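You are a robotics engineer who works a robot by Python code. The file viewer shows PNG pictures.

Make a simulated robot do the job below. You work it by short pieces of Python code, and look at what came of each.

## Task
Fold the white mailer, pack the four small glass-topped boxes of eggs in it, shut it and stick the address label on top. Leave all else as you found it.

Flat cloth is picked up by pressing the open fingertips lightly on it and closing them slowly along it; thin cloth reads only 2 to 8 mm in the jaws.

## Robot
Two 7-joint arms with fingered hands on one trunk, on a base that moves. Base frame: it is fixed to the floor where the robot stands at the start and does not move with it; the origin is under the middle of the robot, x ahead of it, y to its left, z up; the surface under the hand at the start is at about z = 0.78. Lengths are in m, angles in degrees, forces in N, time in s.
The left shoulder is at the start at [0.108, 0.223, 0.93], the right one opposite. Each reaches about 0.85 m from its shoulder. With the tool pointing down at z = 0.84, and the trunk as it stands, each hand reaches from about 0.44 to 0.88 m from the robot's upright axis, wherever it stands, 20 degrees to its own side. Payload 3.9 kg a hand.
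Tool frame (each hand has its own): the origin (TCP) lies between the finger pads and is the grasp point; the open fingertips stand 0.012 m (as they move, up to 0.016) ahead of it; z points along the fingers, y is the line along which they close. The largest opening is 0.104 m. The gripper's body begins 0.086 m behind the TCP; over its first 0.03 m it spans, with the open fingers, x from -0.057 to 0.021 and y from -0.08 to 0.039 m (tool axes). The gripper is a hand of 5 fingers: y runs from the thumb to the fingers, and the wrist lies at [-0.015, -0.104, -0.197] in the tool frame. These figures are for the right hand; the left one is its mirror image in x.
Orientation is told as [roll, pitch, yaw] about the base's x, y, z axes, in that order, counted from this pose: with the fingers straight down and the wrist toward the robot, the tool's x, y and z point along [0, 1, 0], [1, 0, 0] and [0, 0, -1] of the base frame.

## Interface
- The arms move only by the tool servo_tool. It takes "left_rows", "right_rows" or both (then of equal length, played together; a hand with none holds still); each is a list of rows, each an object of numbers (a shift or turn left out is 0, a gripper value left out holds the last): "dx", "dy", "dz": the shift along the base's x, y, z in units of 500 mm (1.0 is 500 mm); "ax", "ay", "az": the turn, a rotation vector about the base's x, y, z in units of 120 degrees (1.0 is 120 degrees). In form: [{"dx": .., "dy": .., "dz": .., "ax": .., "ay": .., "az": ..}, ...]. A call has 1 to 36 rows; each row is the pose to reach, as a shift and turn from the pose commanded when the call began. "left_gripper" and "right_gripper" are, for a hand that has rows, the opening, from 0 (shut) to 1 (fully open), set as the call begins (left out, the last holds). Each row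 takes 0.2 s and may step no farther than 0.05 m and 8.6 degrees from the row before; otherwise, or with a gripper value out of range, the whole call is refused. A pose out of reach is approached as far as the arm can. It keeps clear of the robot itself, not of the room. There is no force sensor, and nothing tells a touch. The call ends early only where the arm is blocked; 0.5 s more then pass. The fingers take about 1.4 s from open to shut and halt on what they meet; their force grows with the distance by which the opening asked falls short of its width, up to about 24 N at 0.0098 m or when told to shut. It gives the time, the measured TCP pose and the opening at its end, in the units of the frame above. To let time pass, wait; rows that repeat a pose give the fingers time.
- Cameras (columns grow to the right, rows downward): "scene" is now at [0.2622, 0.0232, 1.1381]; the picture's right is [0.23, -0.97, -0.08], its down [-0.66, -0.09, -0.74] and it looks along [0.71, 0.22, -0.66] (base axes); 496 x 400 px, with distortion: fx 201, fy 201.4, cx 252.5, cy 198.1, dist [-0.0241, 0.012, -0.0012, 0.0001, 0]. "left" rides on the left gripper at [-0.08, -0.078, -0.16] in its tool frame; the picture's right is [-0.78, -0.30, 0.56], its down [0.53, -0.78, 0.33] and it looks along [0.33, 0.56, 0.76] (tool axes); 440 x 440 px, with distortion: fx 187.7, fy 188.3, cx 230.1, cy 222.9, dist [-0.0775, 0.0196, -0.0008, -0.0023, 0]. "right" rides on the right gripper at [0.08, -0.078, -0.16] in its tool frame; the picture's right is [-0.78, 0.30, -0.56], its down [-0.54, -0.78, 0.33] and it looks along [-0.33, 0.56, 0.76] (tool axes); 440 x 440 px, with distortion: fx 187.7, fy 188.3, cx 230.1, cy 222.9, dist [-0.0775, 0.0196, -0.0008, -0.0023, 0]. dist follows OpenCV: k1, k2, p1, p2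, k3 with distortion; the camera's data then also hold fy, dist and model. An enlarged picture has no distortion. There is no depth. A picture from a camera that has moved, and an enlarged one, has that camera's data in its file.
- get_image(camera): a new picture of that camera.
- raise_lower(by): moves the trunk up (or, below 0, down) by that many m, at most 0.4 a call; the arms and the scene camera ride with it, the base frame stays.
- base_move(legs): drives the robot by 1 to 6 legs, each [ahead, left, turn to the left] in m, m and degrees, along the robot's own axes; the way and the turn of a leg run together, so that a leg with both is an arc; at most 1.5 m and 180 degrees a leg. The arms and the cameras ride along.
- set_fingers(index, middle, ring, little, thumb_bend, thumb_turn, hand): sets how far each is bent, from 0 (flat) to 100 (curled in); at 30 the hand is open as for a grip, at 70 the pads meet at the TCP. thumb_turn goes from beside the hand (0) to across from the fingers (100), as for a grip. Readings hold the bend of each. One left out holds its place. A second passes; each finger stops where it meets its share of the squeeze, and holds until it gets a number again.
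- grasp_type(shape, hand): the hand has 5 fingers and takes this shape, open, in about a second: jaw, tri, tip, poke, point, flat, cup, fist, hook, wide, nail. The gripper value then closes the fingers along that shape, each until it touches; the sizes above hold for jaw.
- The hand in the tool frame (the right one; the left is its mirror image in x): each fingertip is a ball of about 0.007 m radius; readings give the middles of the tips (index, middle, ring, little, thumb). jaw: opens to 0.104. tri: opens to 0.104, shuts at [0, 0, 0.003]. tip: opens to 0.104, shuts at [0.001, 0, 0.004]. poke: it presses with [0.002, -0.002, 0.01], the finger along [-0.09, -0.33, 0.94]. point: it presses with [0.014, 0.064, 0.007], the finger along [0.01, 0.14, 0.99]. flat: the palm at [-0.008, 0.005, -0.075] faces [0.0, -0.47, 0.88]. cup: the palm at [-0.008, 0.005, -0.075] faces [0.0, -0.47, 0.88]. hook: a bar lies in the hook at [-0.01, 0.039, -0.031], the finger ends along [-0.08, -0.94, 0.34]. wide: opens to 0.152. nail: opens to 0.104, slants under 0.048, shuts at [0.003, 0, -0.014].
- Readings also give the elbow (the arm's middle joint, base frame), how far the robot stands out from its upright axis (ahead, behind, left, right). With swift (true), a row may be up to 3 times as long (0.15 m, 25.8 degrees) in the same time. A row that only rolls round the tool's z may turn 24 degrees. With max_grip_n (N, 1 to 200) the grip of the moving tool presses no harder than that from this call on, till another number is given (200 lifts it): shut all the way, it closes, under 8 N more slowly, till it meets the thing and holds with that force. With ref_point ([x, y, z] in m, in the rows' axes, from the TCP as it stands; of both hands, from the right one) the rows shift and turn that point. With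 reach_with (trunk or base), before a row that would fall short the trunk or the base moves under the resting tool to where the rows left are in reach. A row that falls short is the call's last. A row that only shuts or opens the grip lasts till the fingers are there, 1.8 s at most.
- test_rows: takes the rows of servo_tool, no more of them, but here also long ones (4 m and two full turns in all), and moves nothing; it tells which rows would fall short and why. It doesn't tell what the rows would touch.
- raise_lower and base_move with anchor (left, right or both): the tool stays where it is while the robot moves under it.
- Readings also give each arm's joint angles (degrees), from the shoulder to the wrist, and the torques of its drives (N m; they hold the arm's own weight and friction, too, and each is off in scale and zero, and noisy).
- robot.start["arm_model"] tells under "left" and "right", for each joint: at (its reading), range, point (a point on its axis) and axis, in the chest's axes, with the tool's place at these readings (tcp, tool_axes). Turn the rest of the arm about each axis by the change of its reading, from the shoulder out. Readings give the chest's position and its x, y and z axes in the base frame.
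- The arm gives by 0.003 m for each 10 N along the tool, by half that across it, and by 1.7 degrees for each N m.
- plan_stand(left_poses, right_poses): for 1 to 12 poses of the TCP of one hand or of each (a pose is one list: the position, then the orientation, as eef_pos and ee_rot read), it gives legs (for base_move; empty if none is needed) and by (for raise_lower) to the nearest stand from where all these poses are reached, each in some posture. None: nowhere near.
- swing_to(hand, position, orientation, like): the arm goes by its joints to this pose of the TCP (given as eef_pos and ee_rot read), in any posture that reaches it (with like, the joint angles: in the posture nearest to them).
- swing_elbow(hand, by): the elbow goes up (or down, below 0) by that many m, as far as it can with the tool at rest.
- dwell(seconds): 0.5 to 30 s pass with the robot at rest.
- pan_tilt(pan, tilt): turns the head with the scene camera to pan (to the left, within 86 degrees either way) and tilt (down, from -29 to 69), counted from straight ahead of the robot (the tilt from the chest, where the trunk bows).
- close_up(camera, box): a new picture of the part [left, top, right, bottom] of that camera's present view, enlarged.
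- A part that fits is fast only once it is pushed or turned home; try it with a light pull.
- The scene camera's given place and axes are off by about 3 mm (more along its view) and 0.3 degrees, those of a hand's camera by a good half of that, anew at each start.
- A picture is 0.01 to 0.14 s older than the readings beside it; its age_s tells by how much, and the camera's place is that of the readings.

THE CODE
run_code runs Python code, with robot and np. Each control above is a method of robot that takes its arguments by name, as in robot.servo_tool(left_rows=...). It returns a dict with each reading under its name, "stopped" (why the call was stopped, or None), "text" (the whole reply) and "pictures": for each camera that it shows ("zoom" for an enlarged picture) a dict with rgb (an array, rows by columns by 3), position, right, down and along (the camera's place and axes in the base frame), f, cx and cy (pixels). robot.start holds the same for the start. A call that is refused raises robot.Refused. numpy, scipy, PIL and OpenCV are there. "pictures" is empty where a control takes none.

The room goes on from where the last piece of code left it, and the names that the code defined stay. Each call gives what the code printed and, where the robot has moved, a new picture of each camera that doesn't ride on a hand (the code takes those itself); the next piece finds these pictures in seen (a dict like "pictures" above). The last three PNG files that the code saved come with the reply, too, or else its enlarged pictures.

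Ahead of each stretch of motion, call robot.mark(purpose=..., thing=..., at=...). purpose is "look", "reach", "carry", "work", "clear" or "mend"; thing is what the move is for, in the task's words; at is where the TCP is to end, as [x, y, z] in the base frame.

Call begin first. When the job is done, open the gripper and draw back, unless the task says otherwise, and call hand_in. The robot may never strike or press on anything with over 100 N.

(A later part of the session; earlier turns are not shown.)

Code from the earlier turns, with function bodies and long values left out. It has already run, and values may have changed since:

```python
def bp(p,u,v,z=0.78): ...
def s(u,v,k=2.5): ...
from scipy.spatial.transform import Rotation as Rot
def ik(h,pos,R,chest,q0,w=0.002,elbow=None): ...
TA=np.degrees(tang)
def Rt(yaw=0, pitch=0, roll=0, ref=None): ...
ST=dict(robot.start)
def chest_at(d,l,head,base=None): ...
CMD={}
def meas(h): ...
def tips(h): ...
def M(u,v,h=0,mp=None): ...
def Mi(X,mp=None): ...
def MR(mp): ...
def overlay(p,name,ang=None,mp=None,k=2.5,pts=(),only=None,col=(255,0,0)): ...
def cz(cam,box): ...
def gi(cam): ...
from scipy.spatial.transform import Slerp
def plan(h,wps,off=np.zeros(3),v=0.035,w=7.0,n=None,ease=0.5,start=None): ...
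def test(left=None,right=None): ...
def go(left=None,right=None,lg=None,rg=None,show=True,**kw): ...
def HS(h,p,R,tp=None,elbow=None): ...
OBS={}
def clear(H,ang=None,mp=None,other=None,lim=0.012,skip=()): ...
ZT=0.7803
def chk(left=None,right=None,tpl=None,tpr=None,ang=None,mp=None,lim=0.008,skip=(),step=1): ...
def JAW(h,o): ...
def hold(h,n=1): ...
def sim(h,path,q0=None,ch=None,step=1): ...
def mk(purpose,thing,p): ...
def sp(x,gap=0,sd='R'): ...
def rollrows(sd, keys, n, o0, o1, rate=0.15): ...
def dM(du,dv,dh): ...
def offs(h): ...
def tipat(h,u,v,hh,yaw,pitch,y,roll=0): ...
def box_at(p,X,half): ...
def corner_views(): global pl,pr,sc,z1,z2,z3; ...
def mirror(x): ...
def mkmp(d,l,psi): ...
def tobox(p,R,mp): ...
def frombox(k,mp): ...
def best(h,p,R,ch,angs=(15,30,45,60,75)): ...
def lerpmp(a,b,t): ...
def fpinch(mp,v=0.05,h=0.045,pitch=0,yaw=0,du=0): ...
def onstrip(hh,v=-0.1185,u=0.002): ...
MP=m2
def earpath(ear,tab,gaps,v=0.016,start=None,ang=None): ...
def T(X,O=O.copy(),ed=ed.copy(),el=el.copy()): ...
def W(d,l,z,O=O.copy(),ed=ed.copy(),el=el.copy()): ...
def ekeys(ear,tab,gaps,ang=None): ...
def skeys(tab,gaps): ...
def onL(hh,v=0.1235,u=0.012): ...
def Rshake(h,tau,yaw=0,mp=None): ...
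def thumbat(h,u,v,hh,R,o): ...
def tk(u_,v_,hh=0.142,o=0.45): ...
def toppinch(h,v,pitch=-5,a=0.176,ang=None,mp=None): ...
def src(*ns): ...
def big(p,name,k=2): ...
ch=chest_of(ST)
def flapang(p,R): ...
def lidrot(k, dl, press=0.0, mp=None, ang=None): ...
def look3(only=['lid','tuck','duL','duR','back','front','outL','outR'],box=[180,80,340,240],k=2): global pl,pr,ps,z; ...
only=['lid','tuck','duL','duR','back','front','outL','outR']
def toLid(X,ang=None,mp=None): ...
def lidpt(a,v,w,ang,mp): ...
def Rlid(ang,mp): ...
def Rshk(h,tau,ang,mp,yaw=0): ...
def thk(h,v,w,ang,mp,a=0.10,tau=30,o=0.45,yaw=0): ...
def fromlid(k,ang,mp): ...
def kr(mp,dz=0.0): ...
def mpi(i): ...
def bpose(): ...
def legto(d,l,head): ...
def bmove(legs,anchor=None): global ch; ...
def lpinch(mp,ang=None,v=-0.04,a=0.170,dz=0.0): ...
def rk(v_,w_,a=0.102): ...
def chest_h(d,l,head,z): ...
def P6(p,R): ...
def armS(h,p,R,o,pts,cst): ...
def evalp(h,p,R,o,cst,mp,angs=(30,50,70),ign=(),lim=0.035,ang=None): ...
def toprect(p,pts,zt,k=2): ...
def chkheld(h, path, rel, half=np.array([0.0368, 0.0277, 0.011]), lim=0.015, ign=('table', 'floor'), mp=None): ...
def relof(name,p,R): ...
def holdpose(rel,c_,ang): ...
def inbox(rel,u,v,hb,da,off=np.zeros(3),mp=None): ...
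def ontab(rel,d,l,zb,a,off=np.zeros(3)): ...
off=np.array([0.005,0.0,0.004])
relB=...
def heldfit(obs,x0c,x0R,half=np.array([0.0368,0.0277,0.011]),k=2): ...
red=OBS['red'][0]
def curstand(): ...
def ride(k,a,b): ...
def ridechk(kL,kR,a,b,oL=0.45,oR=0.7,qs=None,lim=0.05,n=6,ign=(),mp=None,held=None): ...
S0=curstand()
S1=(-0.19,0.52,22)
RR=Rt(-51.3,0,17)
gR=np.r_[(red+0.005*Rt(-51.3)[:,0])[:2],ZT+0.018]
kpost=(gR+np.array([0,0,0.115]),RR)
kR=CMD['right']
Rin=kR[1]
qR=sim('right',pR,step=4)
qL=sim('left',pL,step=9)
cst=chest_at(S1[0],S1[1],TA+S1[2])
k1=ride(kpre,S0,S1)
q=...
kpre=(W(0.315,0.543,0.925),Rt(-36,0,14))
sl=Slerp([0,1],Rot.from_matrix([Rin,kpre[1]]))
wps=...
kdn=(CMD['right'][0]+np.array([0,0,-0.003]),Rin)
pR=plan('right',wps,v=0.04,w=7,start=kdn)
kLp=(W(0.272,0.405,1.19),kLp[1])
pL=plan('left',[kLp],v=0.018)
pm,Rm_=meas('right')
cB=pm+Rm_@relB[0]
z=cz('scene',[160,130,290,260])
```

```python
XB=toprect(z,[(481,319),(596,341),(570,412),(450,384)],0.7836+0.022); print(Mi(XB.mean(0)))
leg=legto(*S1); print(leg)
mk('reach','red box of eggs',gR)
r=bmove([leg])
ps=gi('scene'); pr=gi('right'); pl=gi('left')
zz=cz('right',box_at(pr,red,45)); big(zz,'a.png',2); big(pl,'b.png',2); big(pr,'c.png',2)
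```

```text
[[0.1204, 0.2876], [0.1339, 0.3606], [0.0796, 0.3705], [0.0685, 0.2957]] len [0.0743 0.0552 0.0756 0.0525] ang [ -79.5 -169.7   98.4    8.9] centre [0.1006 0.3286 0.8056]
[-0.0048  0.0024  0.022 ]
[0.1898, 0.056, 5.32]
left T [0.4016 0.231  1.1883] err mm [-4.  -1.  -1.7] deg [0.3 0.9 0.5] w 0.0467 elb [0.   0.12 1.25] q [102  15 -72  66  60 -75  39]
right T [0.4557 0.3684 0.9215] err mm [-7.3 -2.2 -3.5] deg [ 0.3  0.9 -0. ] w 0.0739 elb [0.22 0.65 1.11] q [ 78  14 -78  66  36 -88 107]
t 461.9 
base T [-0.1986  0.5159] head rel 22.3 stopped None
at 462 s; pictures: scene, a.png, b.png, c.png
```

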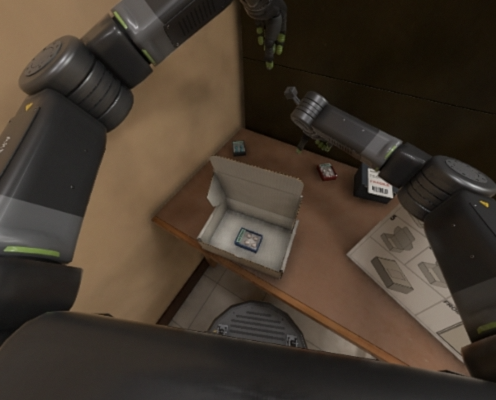

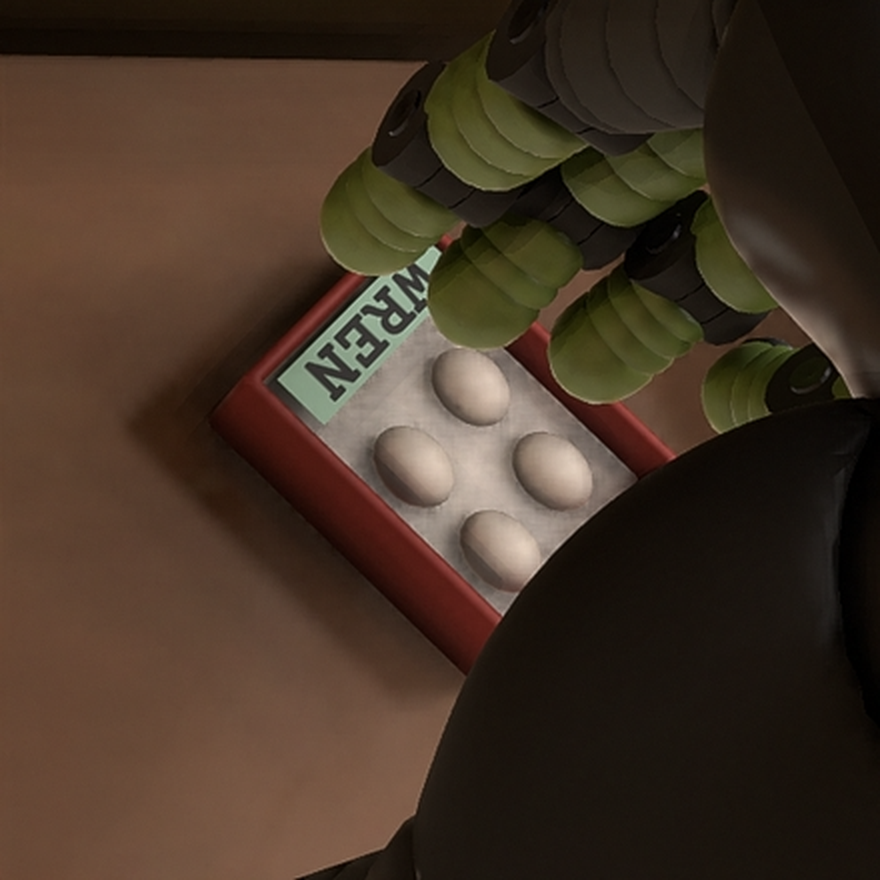

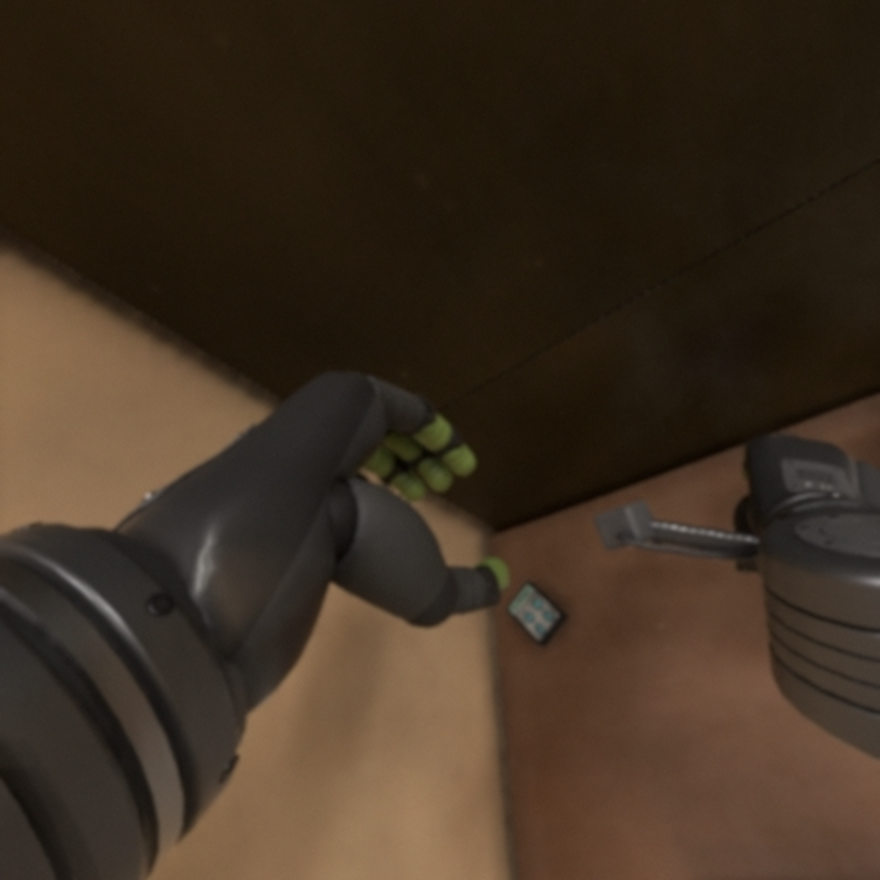

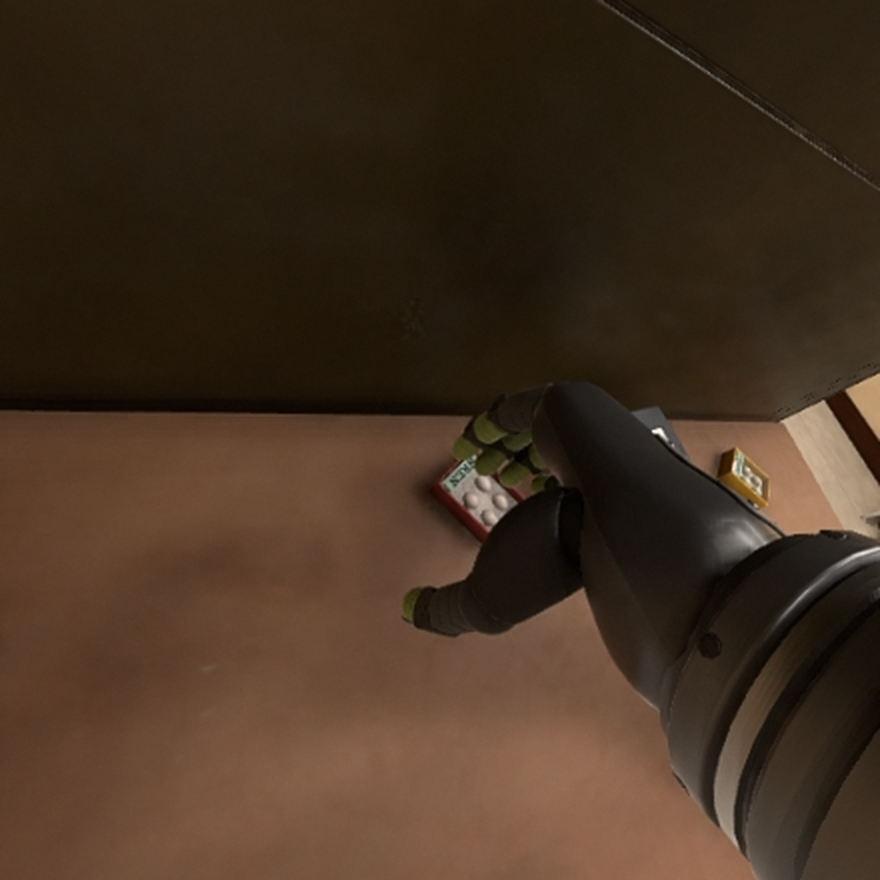

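```python
def legto(d,l,head):
    b,R=bpose(); x=R.T@(W(d,l,0)-b); th=np.radians((TA+head-ST['robot x, y, heading'][2]+180)%360-180)
    x=Rot.from_euler('z',-th/2).as_matrix()@x/(np.sinc(th/2/np.pi))
    return [round(float(x[0]),4),round(float(x[1]),4),round(float(np.degrees(th)),2)]
print(T(bp(zz,*s(248,370,2),z=ZT+0.022)),T(bp(zz,*s(211,421,2),z=ZT)),'expected (0.5184,0.4078)')
zK1=cz('left',box_at(pl,OBS['black'][0],40)); zK2=cz('scene',box_at(ps,OBS['black'][0],26)); zLab6=cz('scene',[345,150,405,210]); zY2=cz('right',[345,212,399,266]); plK=pl
big(zK1,'a.png',2); big(zK2,'b.png',2); big(zLab6,'c.png',2)
RR=Rt(-51.3,0,18); gR=np.r_[(red+0.005*Rt(-51.3)[:,0])[:2],ZT+0.018]; off=np.array([0.006,0.001,0.0035])
pR=plan('right',[(gR+off+np.array([0,0,0.085])-0.012*RR[:,1],RR),(gR+off+np.array([0,0,0.04]),RR),(gR+off+np.array([0,0,0.008]),RR)],v=0.03)+[(gR+off,RR)]
q=np.array(ST['right_joint angles'])
for k in pR:
    q,e,er,pts=ik('right',*k,ch,q); c_=clear(armS('right',*k,0.72,pts,ch),lim=0.045); print(q.round(0),round(e,3),{a:b for a,b in c_.items() if not a.startswith(('table','printer')) and (b<10 or not a.startswith('red'))})
test(None,pR)
```

```text
[0.5203 0.411  0.8023] [0.5182 0.4101 0.7803] expected (0.5184,0.4078)
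[ 78.  13. -78.  62.  35. -87. 109.] 0.0 {}
[ 77.  14. -78.  60.  33. -87. 113.] 0.0 {}
[ 76.  14. -78.  57.  32. -87. 117.] 0.0 {}
[ 74.  14. -78.  53.  31. -86. 120.] 0.0 {}
[ 72.  14. -78.  49.  30. -82. 120.] 0.0 {'rear:indexT': 45}
[ 70.  12. -79.  45.  29. -78. 121.] 0.0 {'rear:index': 43, 'rear:indexT': 43}
[ 69.  11. -79.  43.  29. -76. 121.] 0.0 {'rear:index': 43, 'rear:indexT': 43, 'red:thumbT': 9}
[ 69.  10. -80.  41.  29. -75. 121.] 0.0 {'rear:index': 43, 'rear:indexT': 43, 'red:thumbT': 8}
every row is in reach
right fingertips at the last pose, as now bent (base frame): [[0.896, -0.003, 0.796], [0.881, -0.009, 0.791], [0.865, -0.017, 0.79], [0.848, -0.021, 0.797], [0.857, 0.076, 0.797]]
at 462 s; pictures: scene, a.png, b.png, c.png
```

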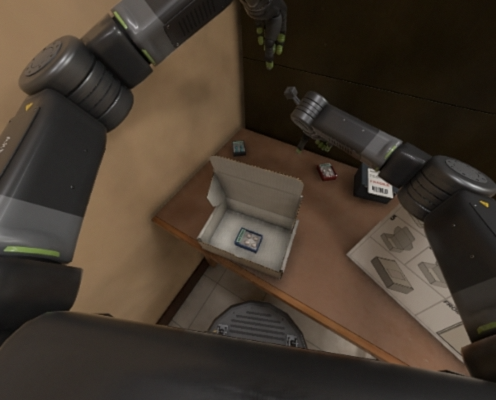

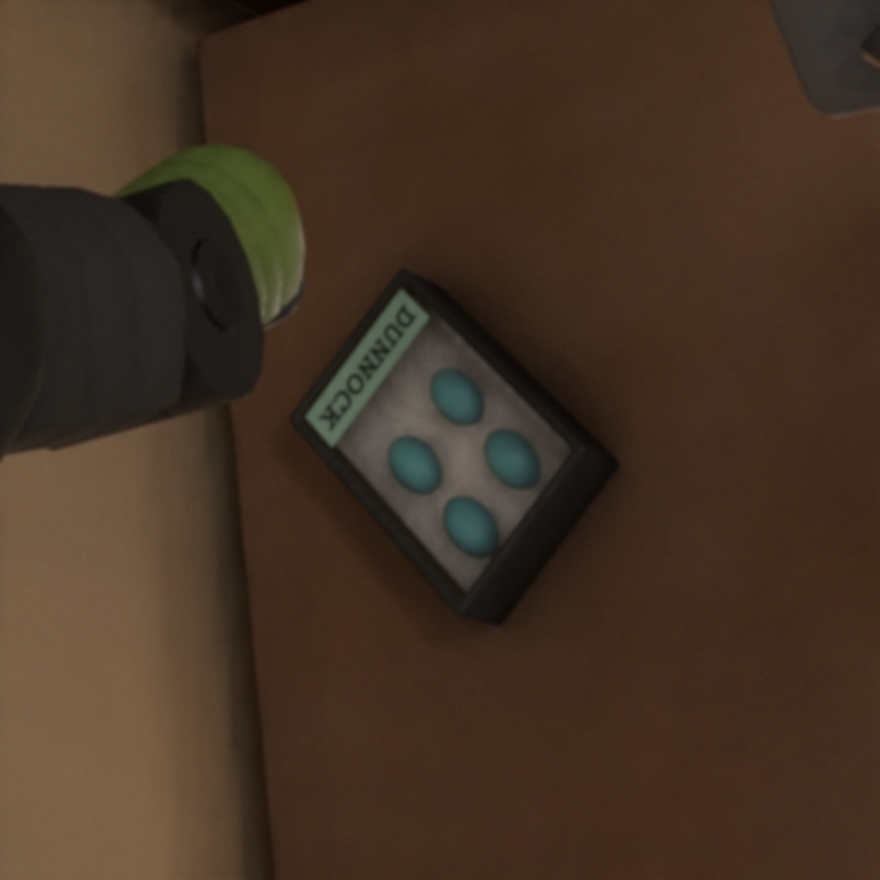

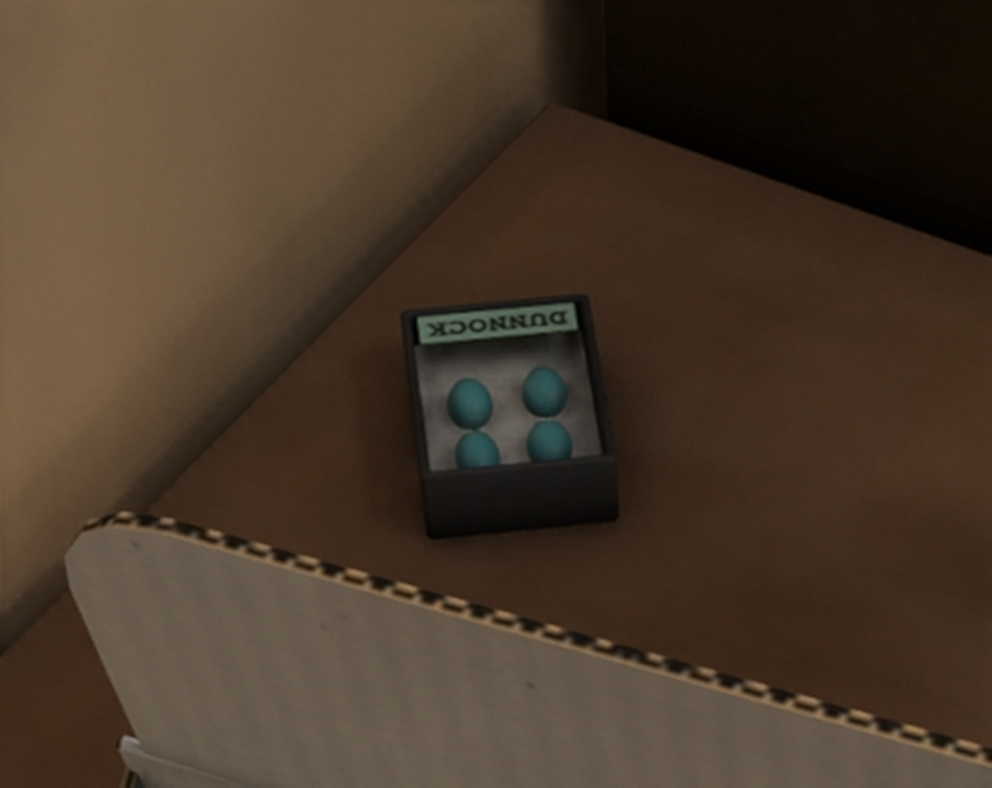

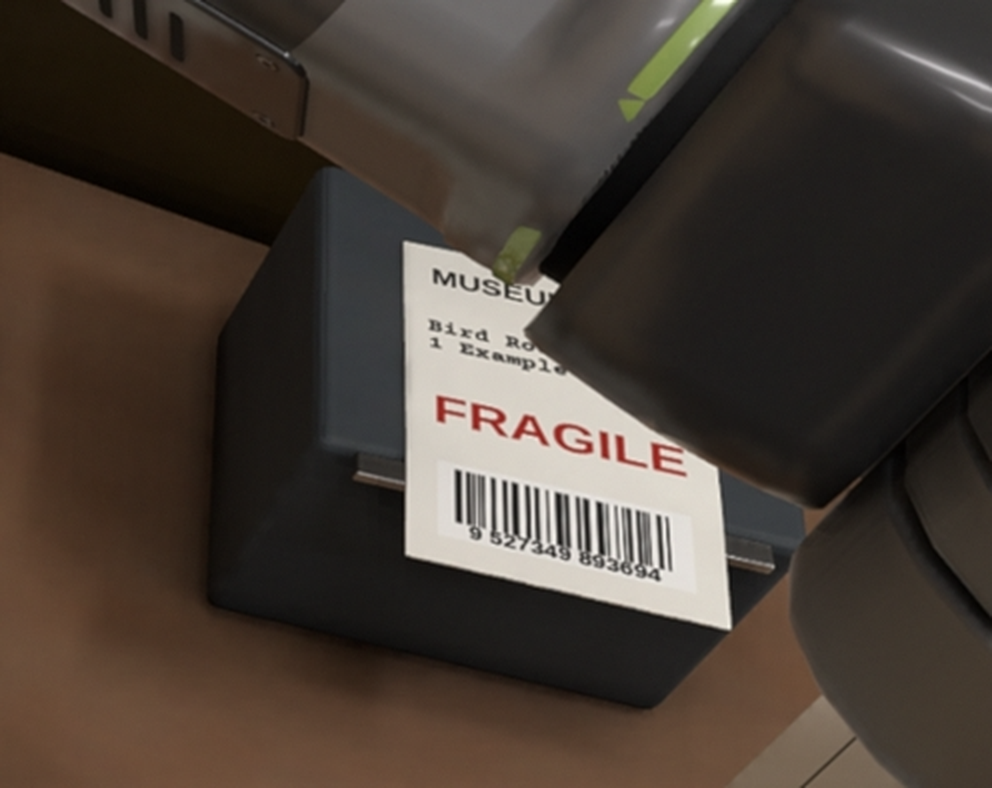

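```python
XK=toprect(zK1,[(403,267),(587,441),(463,614),(290,420)],ZT+0.022); XK2=toprect(zK2,[(401,310),(589,294),(616,456),(423,475)],ZT+0.022)
print('table left edge',[T(bp(zK1,*s(*q,2),z=ZT)).round(3) for q in [(199,42),(245,560),(274,876)]])
OBS['red']=(W(0.508,0.4535,0.7914),np.array([0.0368,0.0278,0.011]),TA+38.7); red=OBS['red'][0]
RR=Rt(-51.3,0,17); gR=np.r_[(red+0.006*Rt(-51.3)[:,0])[:2],ZT+0.020]
pR=plan('right',[(gR+off+np.array([0,0,0.085])-0.012*RR[:,1],RR),(gR+off+np.array([0,0,0.04]),RR),(gR+off+np.array([0,0,0.008]),RR)],v=0.03)+[(gR+off,RR)]
mk('reach','red box of eggs',gR)
r=go(None,pR)
print('err',((meas('right')[0]-gR)*1000).round(1),'tips z',(tips('right')[:,2]-ZT).round(4))
zz=cz('right',[150,180,330,360]); big(zz,'a.png',2)
```

```text
[[0.4966, 0.0713], [0.4403, 0.1169], [0.4053, 0.0733], [0.4623, 0.0276]] len [0.0724 0.0558 0.0731 0.0555] ang [-140.9  128.7   38.8  -51.9] centre [0.4511 0.0723 0.8023]
[[0.4644, 0.0254], [0.498, 0.07], [0.4409, 0.1136], [0.4073, 0.0703]] len [0.0558 0.0718 0.0548 0.0726] ang [ -53.  -142.6  127.8   38.2] centre [0.4526 0.0698 0.8023]
table left edge [array([ 0.598, -0.005,  0.78 ]), array([ 0.433, -0.006,  0.78 ]), array([ 0.355, -0.006,  0.78 ])]
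left T [0.402  0.2309 1.1881] err mm [-3.5 -1.  -1.9] deg [0.3 0.9 0.5] w 0.0467 elb [0.   0.12 1.25] q [102  15 -72  66  60 -74  39]
right T [0.5098 0.4502 0.8014] err mm [-8.8 -0.6 -2.4] deg [ 0.4  0.5 -0. ] w 0.0739 elb [0.2  0.64 1.06] q [ 68  12 -78  44  28 -78 121]
t 464.5 
err [-2.8  0.4  1.1] tips z [0.0185 0.0139 0.0125 0.0207 0.0186]
at 464 s; pictures: scene, a.png
```

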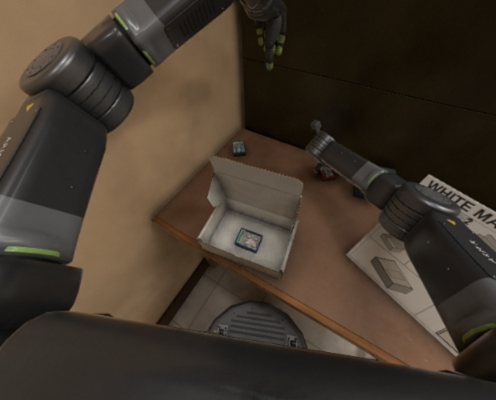

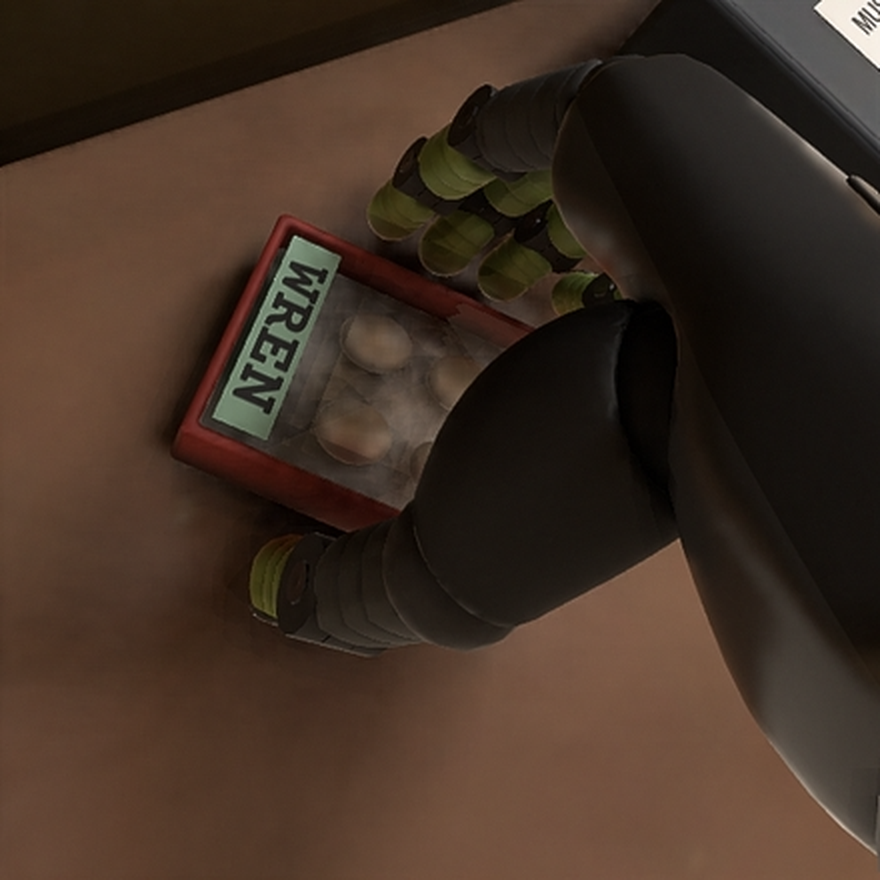

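```python
kR=CMD['right']
mk('reach','red box of eggs',gR)
r=go(None,[(kR[0]+np.array([0.001,0,-0.004]),kR[1])]*4,rg=0.43,max_grip_n=10)
w_=ST['right_grip_width']; print(ST['right_fingertips'],(tips('right')[:,2]-ZT).round(4))
if 0.048<w_<0.06:
    pm,Rm_=meas('right'); relR=relof('red',pm,Rm_); print(relR[0]); OBS.pop('red')
    kR=CMD['right']; kl=(W(0.461,0.366,0.927),Rt(-31,0,17))
    pR=plan('right',[(kR[0]+np.array([0,0,0.03]),kR[1]),kl],v=0.03,w=6)
    mk('carry','red box of eggs',M(0,0,0.04))
    r=go(None,pR)
    zz=cz('right',[150,180,330,360]); big(zz,'a.png',2)
    S1=curstand(); ridechk(CMD['left'],CMD['right'],S1,S0,oR=0.5)
```

```text
left T [0.402  0.2308 1.1881] err mm [-3.5 -0.9 -1.9] deg [0.3 0.9 0.5] w 0.0467 elb [0.   0.12 1.25] q [102  15 -72  65  60 -74  39]
right T [0.5105 0.4506 0.7972] err mm [-9.3 -1.2 -2.6] deg [ 0.4  0.5 -0. ] w 0.0496 elb [0.2  0.64 1.06] q [ 68  11 -78  43  28 -76 120]
t 465.7 
[[0.0058, 0.0312, 0.0048], [-0.0108, 0.0315, 0.0037], [-0.0277, 0.0306, 0.0001], [-0.0431, 0.0298, -0.0132], [0.0004, -0.0351, 0.0028]] [0.0136 0.0099 0.0085 0.0168 0.0147]
[-0.0053  0.0008  0.0045]
left T [0.403  0.2319 1.1864] err mm [-2.9 -2.3 -3.6] deg [0.3 0.9 0.5] w 0.0467 elb [0.   0.12 1.24] q [102  15 -72  65  60 -74  39]
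right T [0.4553 0.3715 0.9226] err mm [-7.  -3.6 -4.4] deg [0.4 0.8 0.2] w 0.049 elb [0.22 0.67 1.11] q [ 77  16 -78  69  35 -87 110]
t 467.8 
left [101.  15. -72.  65.  60. -73.  37.] 
right [ 77.  15. -78.  66.  34. -86. 110.] 
0.0 {}
0.2 {}
0.4 {}
0.6 {'right': [('tuck:wrist', 46)]}
0.8 {'right': [('tuck:wrist', 43)]}
1.0 {'right': [('board:little', 30), ('board:palm', 35)]}
at 468 s; pictures: scene, a.png
```

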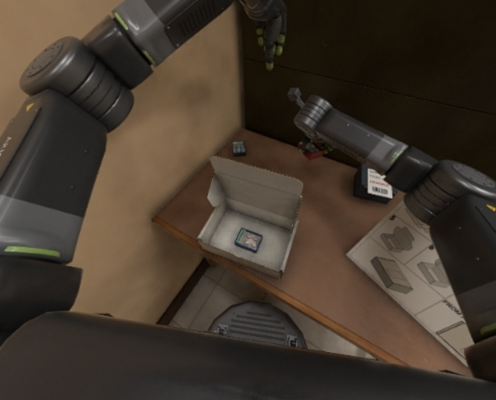

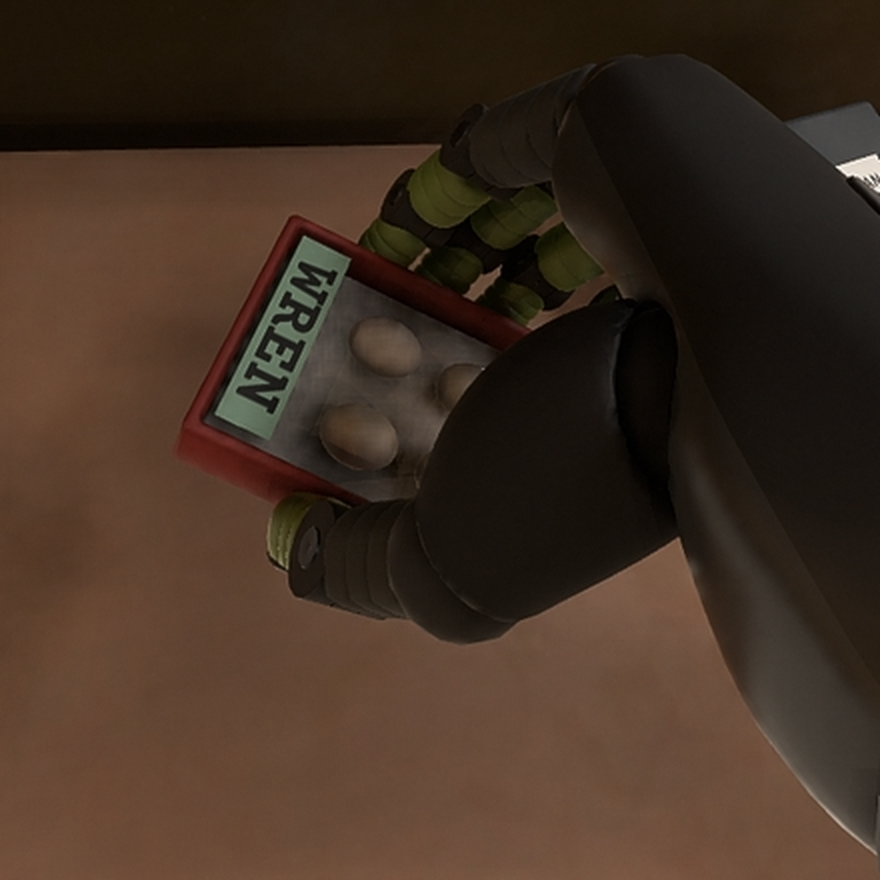

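```python
mk('carry','red box of eggs',M(0,0,0.04))
r=bmove([legto(-0.356,0.622,17)])
ps=gi('scene'); z=cz('scene',[160,130,290,260]); overlay(z,'a.png',k=2,only=only)
OBS['blue']=(M(-0.005,0.001,0.011),np.array([0.0368,0.0277,0.011]),MP['a']+90.5)
off=np.array([0.005,0.001,0.005])
wps=[ontab(relR,0.24,0.548,0.90,68,off),ontab(relR,0.13,0.555,0.892,92,off),inbox(relR,-0.085,-0.165,0.098,90,off),inbox(relR,-0.092,-0.08,0.098,90,off),inbox(relR,-0.06,-0.012,0.094,90,off),inbox(relR,-0.02,0,0.076,90,off),inbox(relR,-0.007,0.001,0.045,90,off)]
pR=plan('right',wps,v=0.033,w=6); print(len(pR))
chk(None,pR,None,JAW('right',0.5),lim=0.022); chkheld('right',pR,relR,lim=0.02); test(None,pR)
```

```text
left T [0.269  0.3944 1.1862] err mm [-3.1 -2.  -3.8] deg [0.2 0.9 0.5] w 0.0467 elb [-0.11  0.25  1.24] q [102  15 -72  65  60 -74  39]
right T [0.308  0.5394 0.9225] err mm [-7.3 -2.9 -4.5] deg [0.5 0.8 0.2] w 0.049 elb [0.05 0.81 1.11] q [ 77  16 -78  69  35 -87 110]
t 470.0 
base T [-0.3537  0.6183] head rel 16.7 stopped None
18
end q {'left': array([101.,  15., -72.,  64.,  60., -73.,  37.]), 'right': array([ 69.,  -2., -87.,  74.,  30., -71.,  97.])}
every row is in reach
right fingertips at the last pose, as now bent (base frame): [[0.542, 0.273, 0.843], [0.539, 0.257, 0.838], [0.537, 0.241, 0.838], [0.534, 0.222, 0.845], [0.476, 0.276, 0.844]]
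at 470 s; pictures: scene, a.png
```

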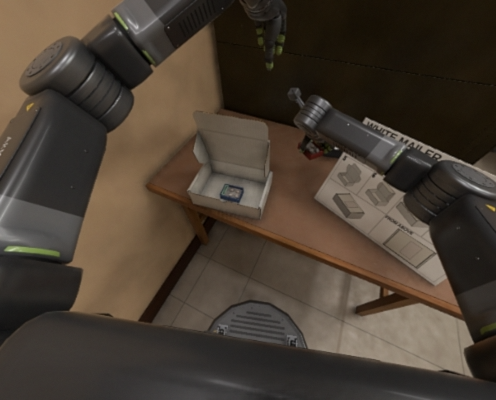

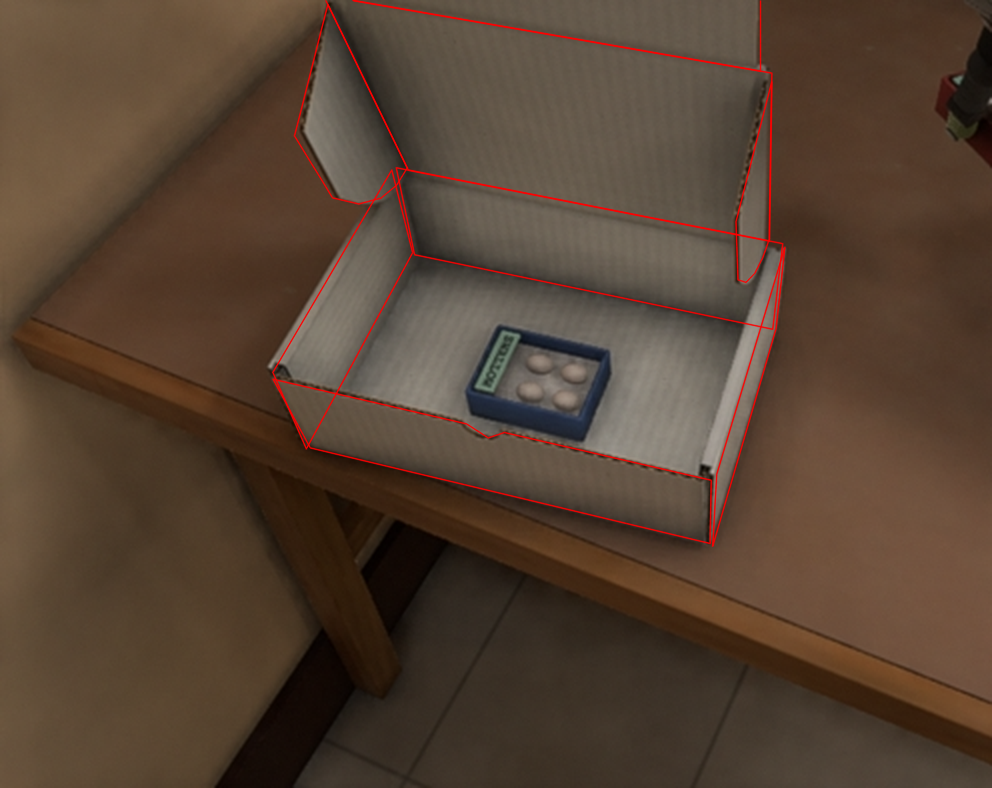

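```python
r=go(None,pR)
pm,Rm_=meas('right'); print(Mi(pm+Rm_@relR[0])-[0,0,0.011],Rot.from_matrix(MR(MP).T@Rm_@relR[1]).as_euler('ZYX',degrees=True))
ps=gi('scene'); z=cz('scene',[195,155,270,230]); big(z,'a.png',2); zz=cz('right',[130,180,330,380]); big(zz,'b.png',2)
```

```text
left T [0.2665 0.395  1.1862] err mm [-5.7 -1.8 -3.8] deg [0.2 0.9 0.5] w 0.0467 elb [-0.12  0.25  1.25] q [102  15 -72  65  60 -74  39]
right T [0.0951 0.329  0.8457] err mm [-7.9 -2.6 -4.7] deg [-0.2  0.7  0.3] w 0.049 elb [0.01 0.72 1.05] q [ 68  -1 -86  76  30 -72  96]
t 474.1 
[-0.0097 -0.001   0.0453] [90.3147  0.2996  0.7001]
at 474 s; pictures: scene, a.png, b.png
```

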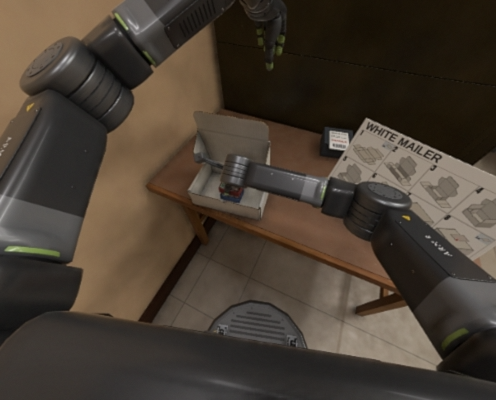

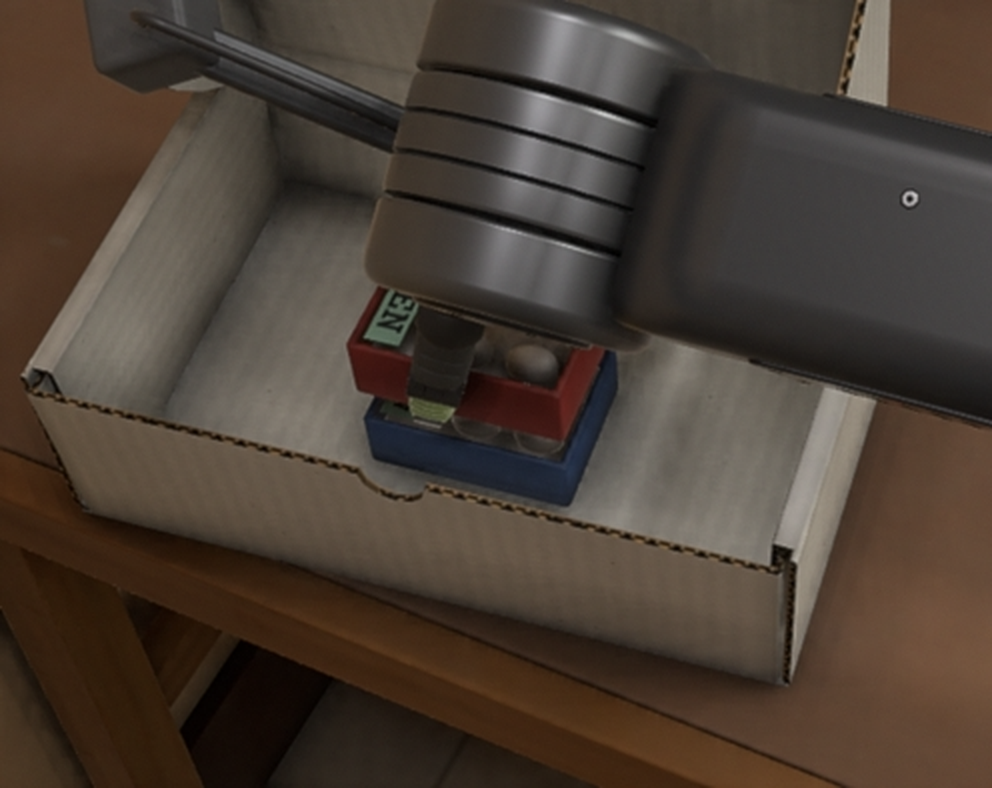

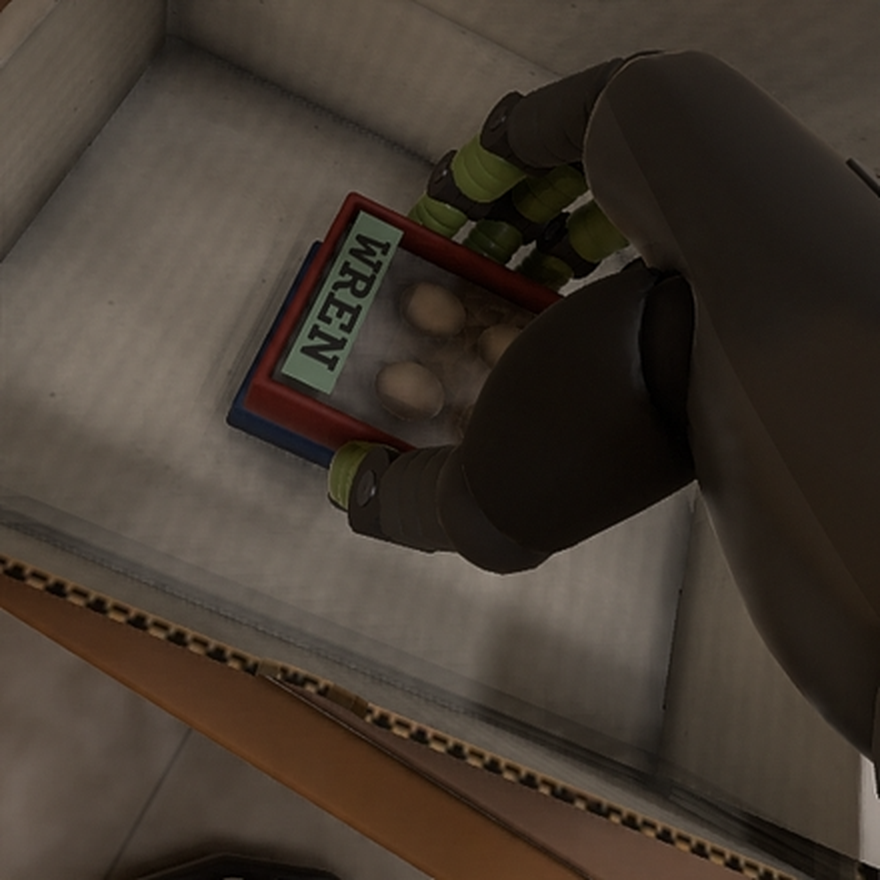

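```python
hr=0.7836+0.0453
for nm,p,q,zh in [('red top FL scene',z,(346,343),hr+0.022),('red bot FL scene',z,(357,391),hr),('blue top FL scene',z,(364,416),0.8056),('blue bot FL scene',z,(371,458),0.7836),('red bot FR scene',z,(563,441),hr),('blue top FR',z,(567,466),0.8056),('blue bot FR',z,(571,506),0.7836),
  ('red top BL hand',zz,(353,190),hr+0.022),('blue top BL hand',zz,(315,240),0.8056),('red bot FL hand',zz,(243,408),hr),('blue bot FL hand',zz,(226,423),0.7836)]:
    print(nm,Mi(bp(p,*s(*q,2),z=zh)).round(4))
```

```text
red top FL scene [-0.0357  0.0383  0.0673]
red bot FL scene [-0.0382  0.0368  0.0453]
blue top FL scene [-0.0318  0.0402  0.022 ]
blue bot FL scene [-0.0338  0.04    0.    ]
red bot FR scene [-0.0396 -0.0355  0.0453]
blue top FR [-0.0334 -0.0335  0.022 ]
blue bot FR [-0.0346 -0.034   0.    ]
red top BL hand [0.0161 0.0333 0.0673]
blue top BL hand [0.0201 0.037  0.022 ]
red bot FL hand [-0.0392  0.0349  0.0453]
blue bot FL hand [-0.035   0.0375  0.    ]
at 474 s; pictures: none, as the robot has not moved
```

```python
OBS['black']=(W(0.4518,0.0712,0.7914),np.array([0.0366,0.0277,0.011]),TA+38.4); blk=OBS['black'][0]
for yaw in(38,32,26):
    for roll in(0,10,18):
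        R=Rt(yaw,-4,roll); g=np.r_[(blk-0.006*Rt(38.4)[:,0])[:2],ZT+0.016]
        c_=clear(HS('left',g,R,JAW('left',0.86)),lim=0.04); w_={k[5:]:v for k,v in c_.items() if k.startswith('wall')}; b_={k[6:]:v for k,v in c_.items() if k.startswith('black') and v<8}; t_=min(v for k,v in c_.items() if k.startswith('table'))
        print(yaw,roll,'wrist',T(g+R@np.array([0.015,-0.104,-0.197])).round(3),sorted(w_.items(),key=lambda kv:kv[1])[:3],b_,t_)
mK=mkmp(0.11,0.455,5)
for st in [(-0.19,0.52,0),(-0.19,0.54,-8),(-0.20,0.56,-15),(-0.19,0.50,5)]:
    cst=chest_at(st[0],st[1],TA+st[2]); R=Rt(31,-4,10)
    b=best('left',g,R,cst,angs=(40,80)); print(st,{a:(v[0].round(0),T(v[3][3]).round(2)) for a,v in b.items()},evalp('left',g,R,0.86,cst,mK,ign=('black','wall:palm','wall:little','wall:ring','wall:middle','wall:index'),lim=0.08,angs=(40,80)))
```

```text
38 0 wrist [0.354 0.136 0.986] [('littleT', 5), ('little', 6), ('ring', 13)] {'index': 7, 'thumb': 6} 1
38 10 wrist [0.375 0.164 0.985] [('littleT', 8), ('little', 10), ('ring', 16)] {'index': 7, 'thumb': 6} 1
38 18 wrist [0.392 0.185 0.981] [('littleT', 11), ('little', 15), ('ringT', 17)] {'index': 7, 'thumb': 6} 1
32 0 wrist [0.348 0.125 0.986] [('little', 7), ('littleT', 7), ('ring', 16)] {'index': 6, 'indexT': 7, 'thumb': 6, 'thumbT': 7} 1
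32 10 wrist [0.366 0.155 0.985] [('littleT', 10), ('little', 12), ('ring', 19)] {'index': 6, 'indexT': 7, 'thumb': 6, 'thumbT': 7} 1
32 18 wrist [0.381 0.178 0.981] [('littleT', 14), ('little', 17), ('ringT', 20)] {'index': 5, 'thumb': 6, 'thumbT': 7} 1
26 0 wrist [0.343 0.114 0.986] [('little', 9), ('littleT', 9), ('palm', 19)] {'index': 5, 'indexT': 6, 'thumb': 5, 'thumbT': 7} 1
26 10 wrist [0.358 0.145 0.985] [('littleT', 13), ('little', 14), ('ring', 22)] {'index': 4, 'indexT': 6, 'thumb': 5, 'thumbT': 6} 1
26 18 wrist [0.371 0.169 0.981] [('littleT', 16), ('little', 19), ('ringT', 23)] {'index': 4, 'indexT': 6, 'thumb': 5, 'thumbT': 6} 1
(-0.19, 0.52, 0) {40: (array([ 50.,  26., -28.,  49.,   5., -61.,  37.]), array([0.06, 0.16, 1.  ])), 80: (array([ 60.,  35., -60.,  49.,  25., -58.,  52.]), array([0.07, 0.12, 1.04]))} {40: (49,), 80: (49, 'wall:arm', 61)}
(-0.19, 0.54, -8) {40: (array([ 39.,  36., -15.,  59.,   6., -64.,  35.]), array([0.06, 0.16, 0.98])), 80: (array([ 49.,  48., -48.,  59.,  25., -60.,  52.]), array([0.07, 0.12, 1.04]))} {40: (58,), 80: (58, 'wall:arm', 55)}
(-0.2, 0.56, -15) {40: (array([ 31.,  42.,  -3.,  61.,   8., -63.,  32.]), array([0.06, 0.18, 0.98])), 80: (array([ 38.,  56., -37.,  61.,  26., -58.,  50.]), array([0.07, 0.13, 1.04]))} {40: (60,), 80: (60, 'wall:arm', 65)}
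(-0.19, 0.5, 5) {40: (array([ 56.,  19., -34.,  42.,   5., -59.,  39.]), array([0.06, 0.16, 1.01])), 80: (array([ 63.,  25., -62.,  42.,  24., -57.,  50.]), array([0.07, 0.13, 1.05]))} {40: (41,), 80: (41, 'wall:arm', 69)}
at 474 s; pictures: none, as the robot has not moved
```

```python
kR=CMD['right']; du,dv,dh=0.0045,0.0025,-0.0238
pR=[(kR[0]+dM(du*min(1,2*t),dv*min(1,2*t),dh*t),kR[1]) for t in(0.3,0.62,0.85,0.96,1.0)]
mk('carry','red box of eggs',pR[-1][0])
r=go(None,pR); pm,Rm_=meas('right'); print(Mi(pm+Rm_@relR[0])-[0,0,0.011])
z=cz('scene',[210,170,255,215]); big(z,'a.png',2); zz=cz('right',[130,180,330,380]); big(zz,'b.png',2)
```

```text
left T [0.2667 0.3949 1.1861] err mm [-5.4 -1.8 -3.9] deg [0.2 0.9 0.5] w 0.0467 elb [-0.11  0.25  1.25] q [102  15 -72  65  60 -74  38]
right T [0.0985 0.3249 0.8237] err mm [-8.3 -1.4 -2.9] deg [-0.2  0.6  0.5] w 0.049 elb [0.   0.72 1.05] q [ 66  -2 -88  73  28 -69  97]
t 475.6 
[-0.0057  0.0026  0.0233]
at 476 s; pictures: scene, a.png, b.png
```

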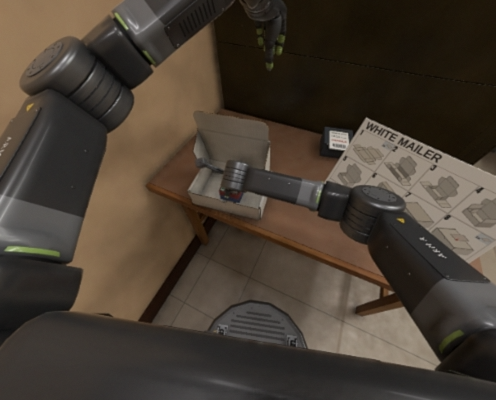

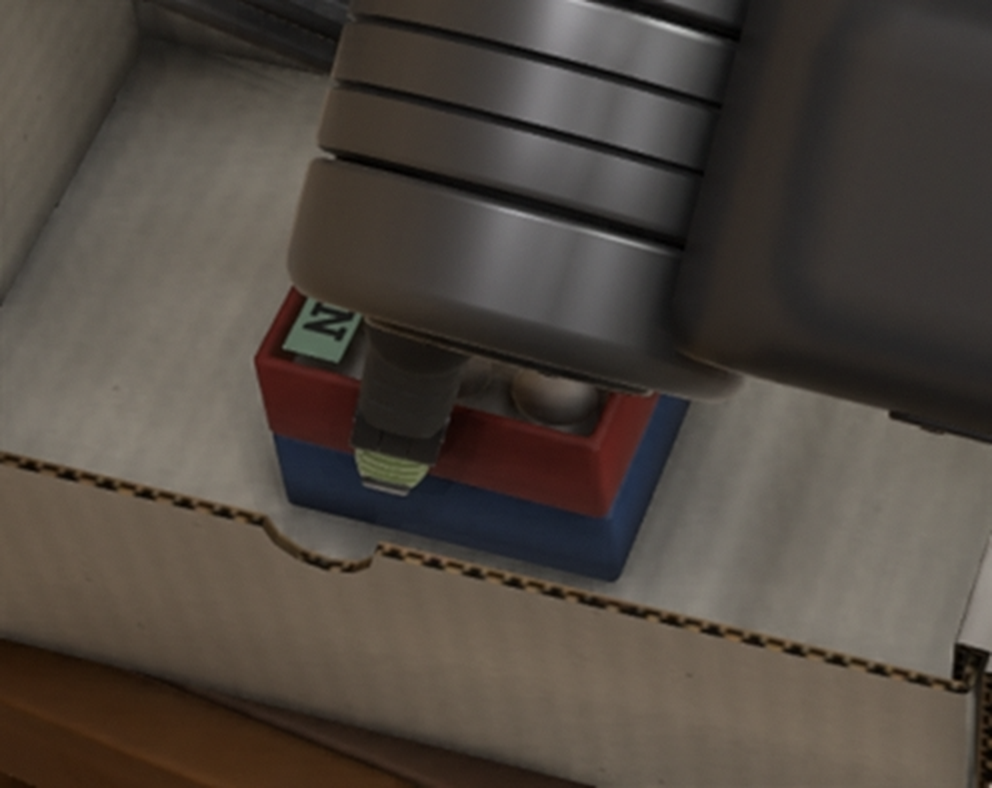

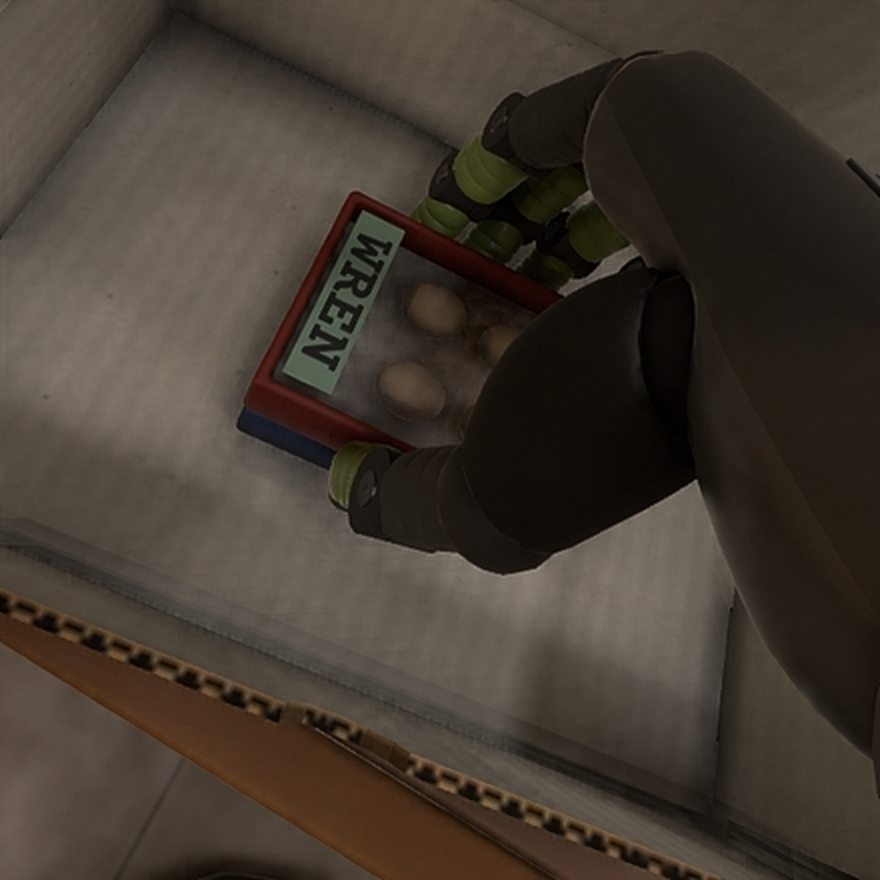

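```python
OBS['red']=(M(-0.0055,0.002,0.033),np.array([0.0368,0.0277,0.011]),MP['a']+90.5)
kR=CMD['right']; off=np.array([0.007,0.0015,0.004])
p1=hold('right',2)+[(kR[0]+dM(0,0,0.012),kR[1]),(kR[0]+dM(-0.003,0,0.035),kR[1])]
def fp(mp,dz=0.0,du=0.0): k=fpinch(mp,v=-0.02,h=0.054,pitch=0,yaw=7,du=du); return k[0]+off+np.array([0,0,dz]),k[1]@Rot.from_euler('y',0,degrees=True).as_matrix()
kf=fp(MP); sl=Slerp([0,1],Rot.from_matrix([kR[1],kf[1]]))
p2=plan('right',[(M(-0.035,-0.003,0.10)+off,sl(0.3).as_matrix()),(M(-0.075,-0.017,0.105)+off,sl(0.8).as_matrix()),fp(MP,0.03),kf],start=p1[-1],v=0.025,w=6)
chk(None,p1[2:],None,JAW('right',0.66),lim=0.004); chk(None,p2,None,JAW('right',0.36),lim=0.012)
mK=mkmp(0.112,0.44,6)
p3=plan('right',[fp(lerpmp(MP,mK,0.5),0.001),fp(mK)],start=kf,v=0.02); sim('right',p2[-1:]+p3,step=3); test(None,p1+p2+p3)
```

```text
0 {'R': {'red:thumbT': 3}}
end q {'left': array([102.,  14., -72.,  64.,  60., -73.,  37.]), 'right': array([ 69.,  -2., -86.,  75.,  31., -72.,  96.])}
5 {'R': {'front:thumbT': 10}}
6 {'R': {'front:thumbT': 11}}
end q {'left': array([102.,  14., -72.,  64.,  60., -73.,  37.]), 'right': array([ 71.,  -5., -94.,  85.,  32., -88.,  94.])}
0 [ 70.  -5. -94.  85.  32. -88.  93.] [0.01 0.7  1.07] 
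3 [ 70.   3. -94.  95.  31. -91.  96.] [0.02 0.73 1.06] 
6 [ 70.  11. -95. 105.  30. -93.  99.] [0.03 0.78 1.06] 
7 [ 70.  13. -95. 106.  30. -93.  99.] [0.03 0.79 1.06] 
min elbow l 0.696
every row is in reach
right fingertips at the last pose, as now bent (base frame): [[0.434, 0.159, 0.833], [0.433, 0.142, 0.834], [0.432, 0.126, 0.836], [0.429, 0.11, 0.849], [0.369, 0.157, 0.835]]
at 476 s; pictures: scene
```

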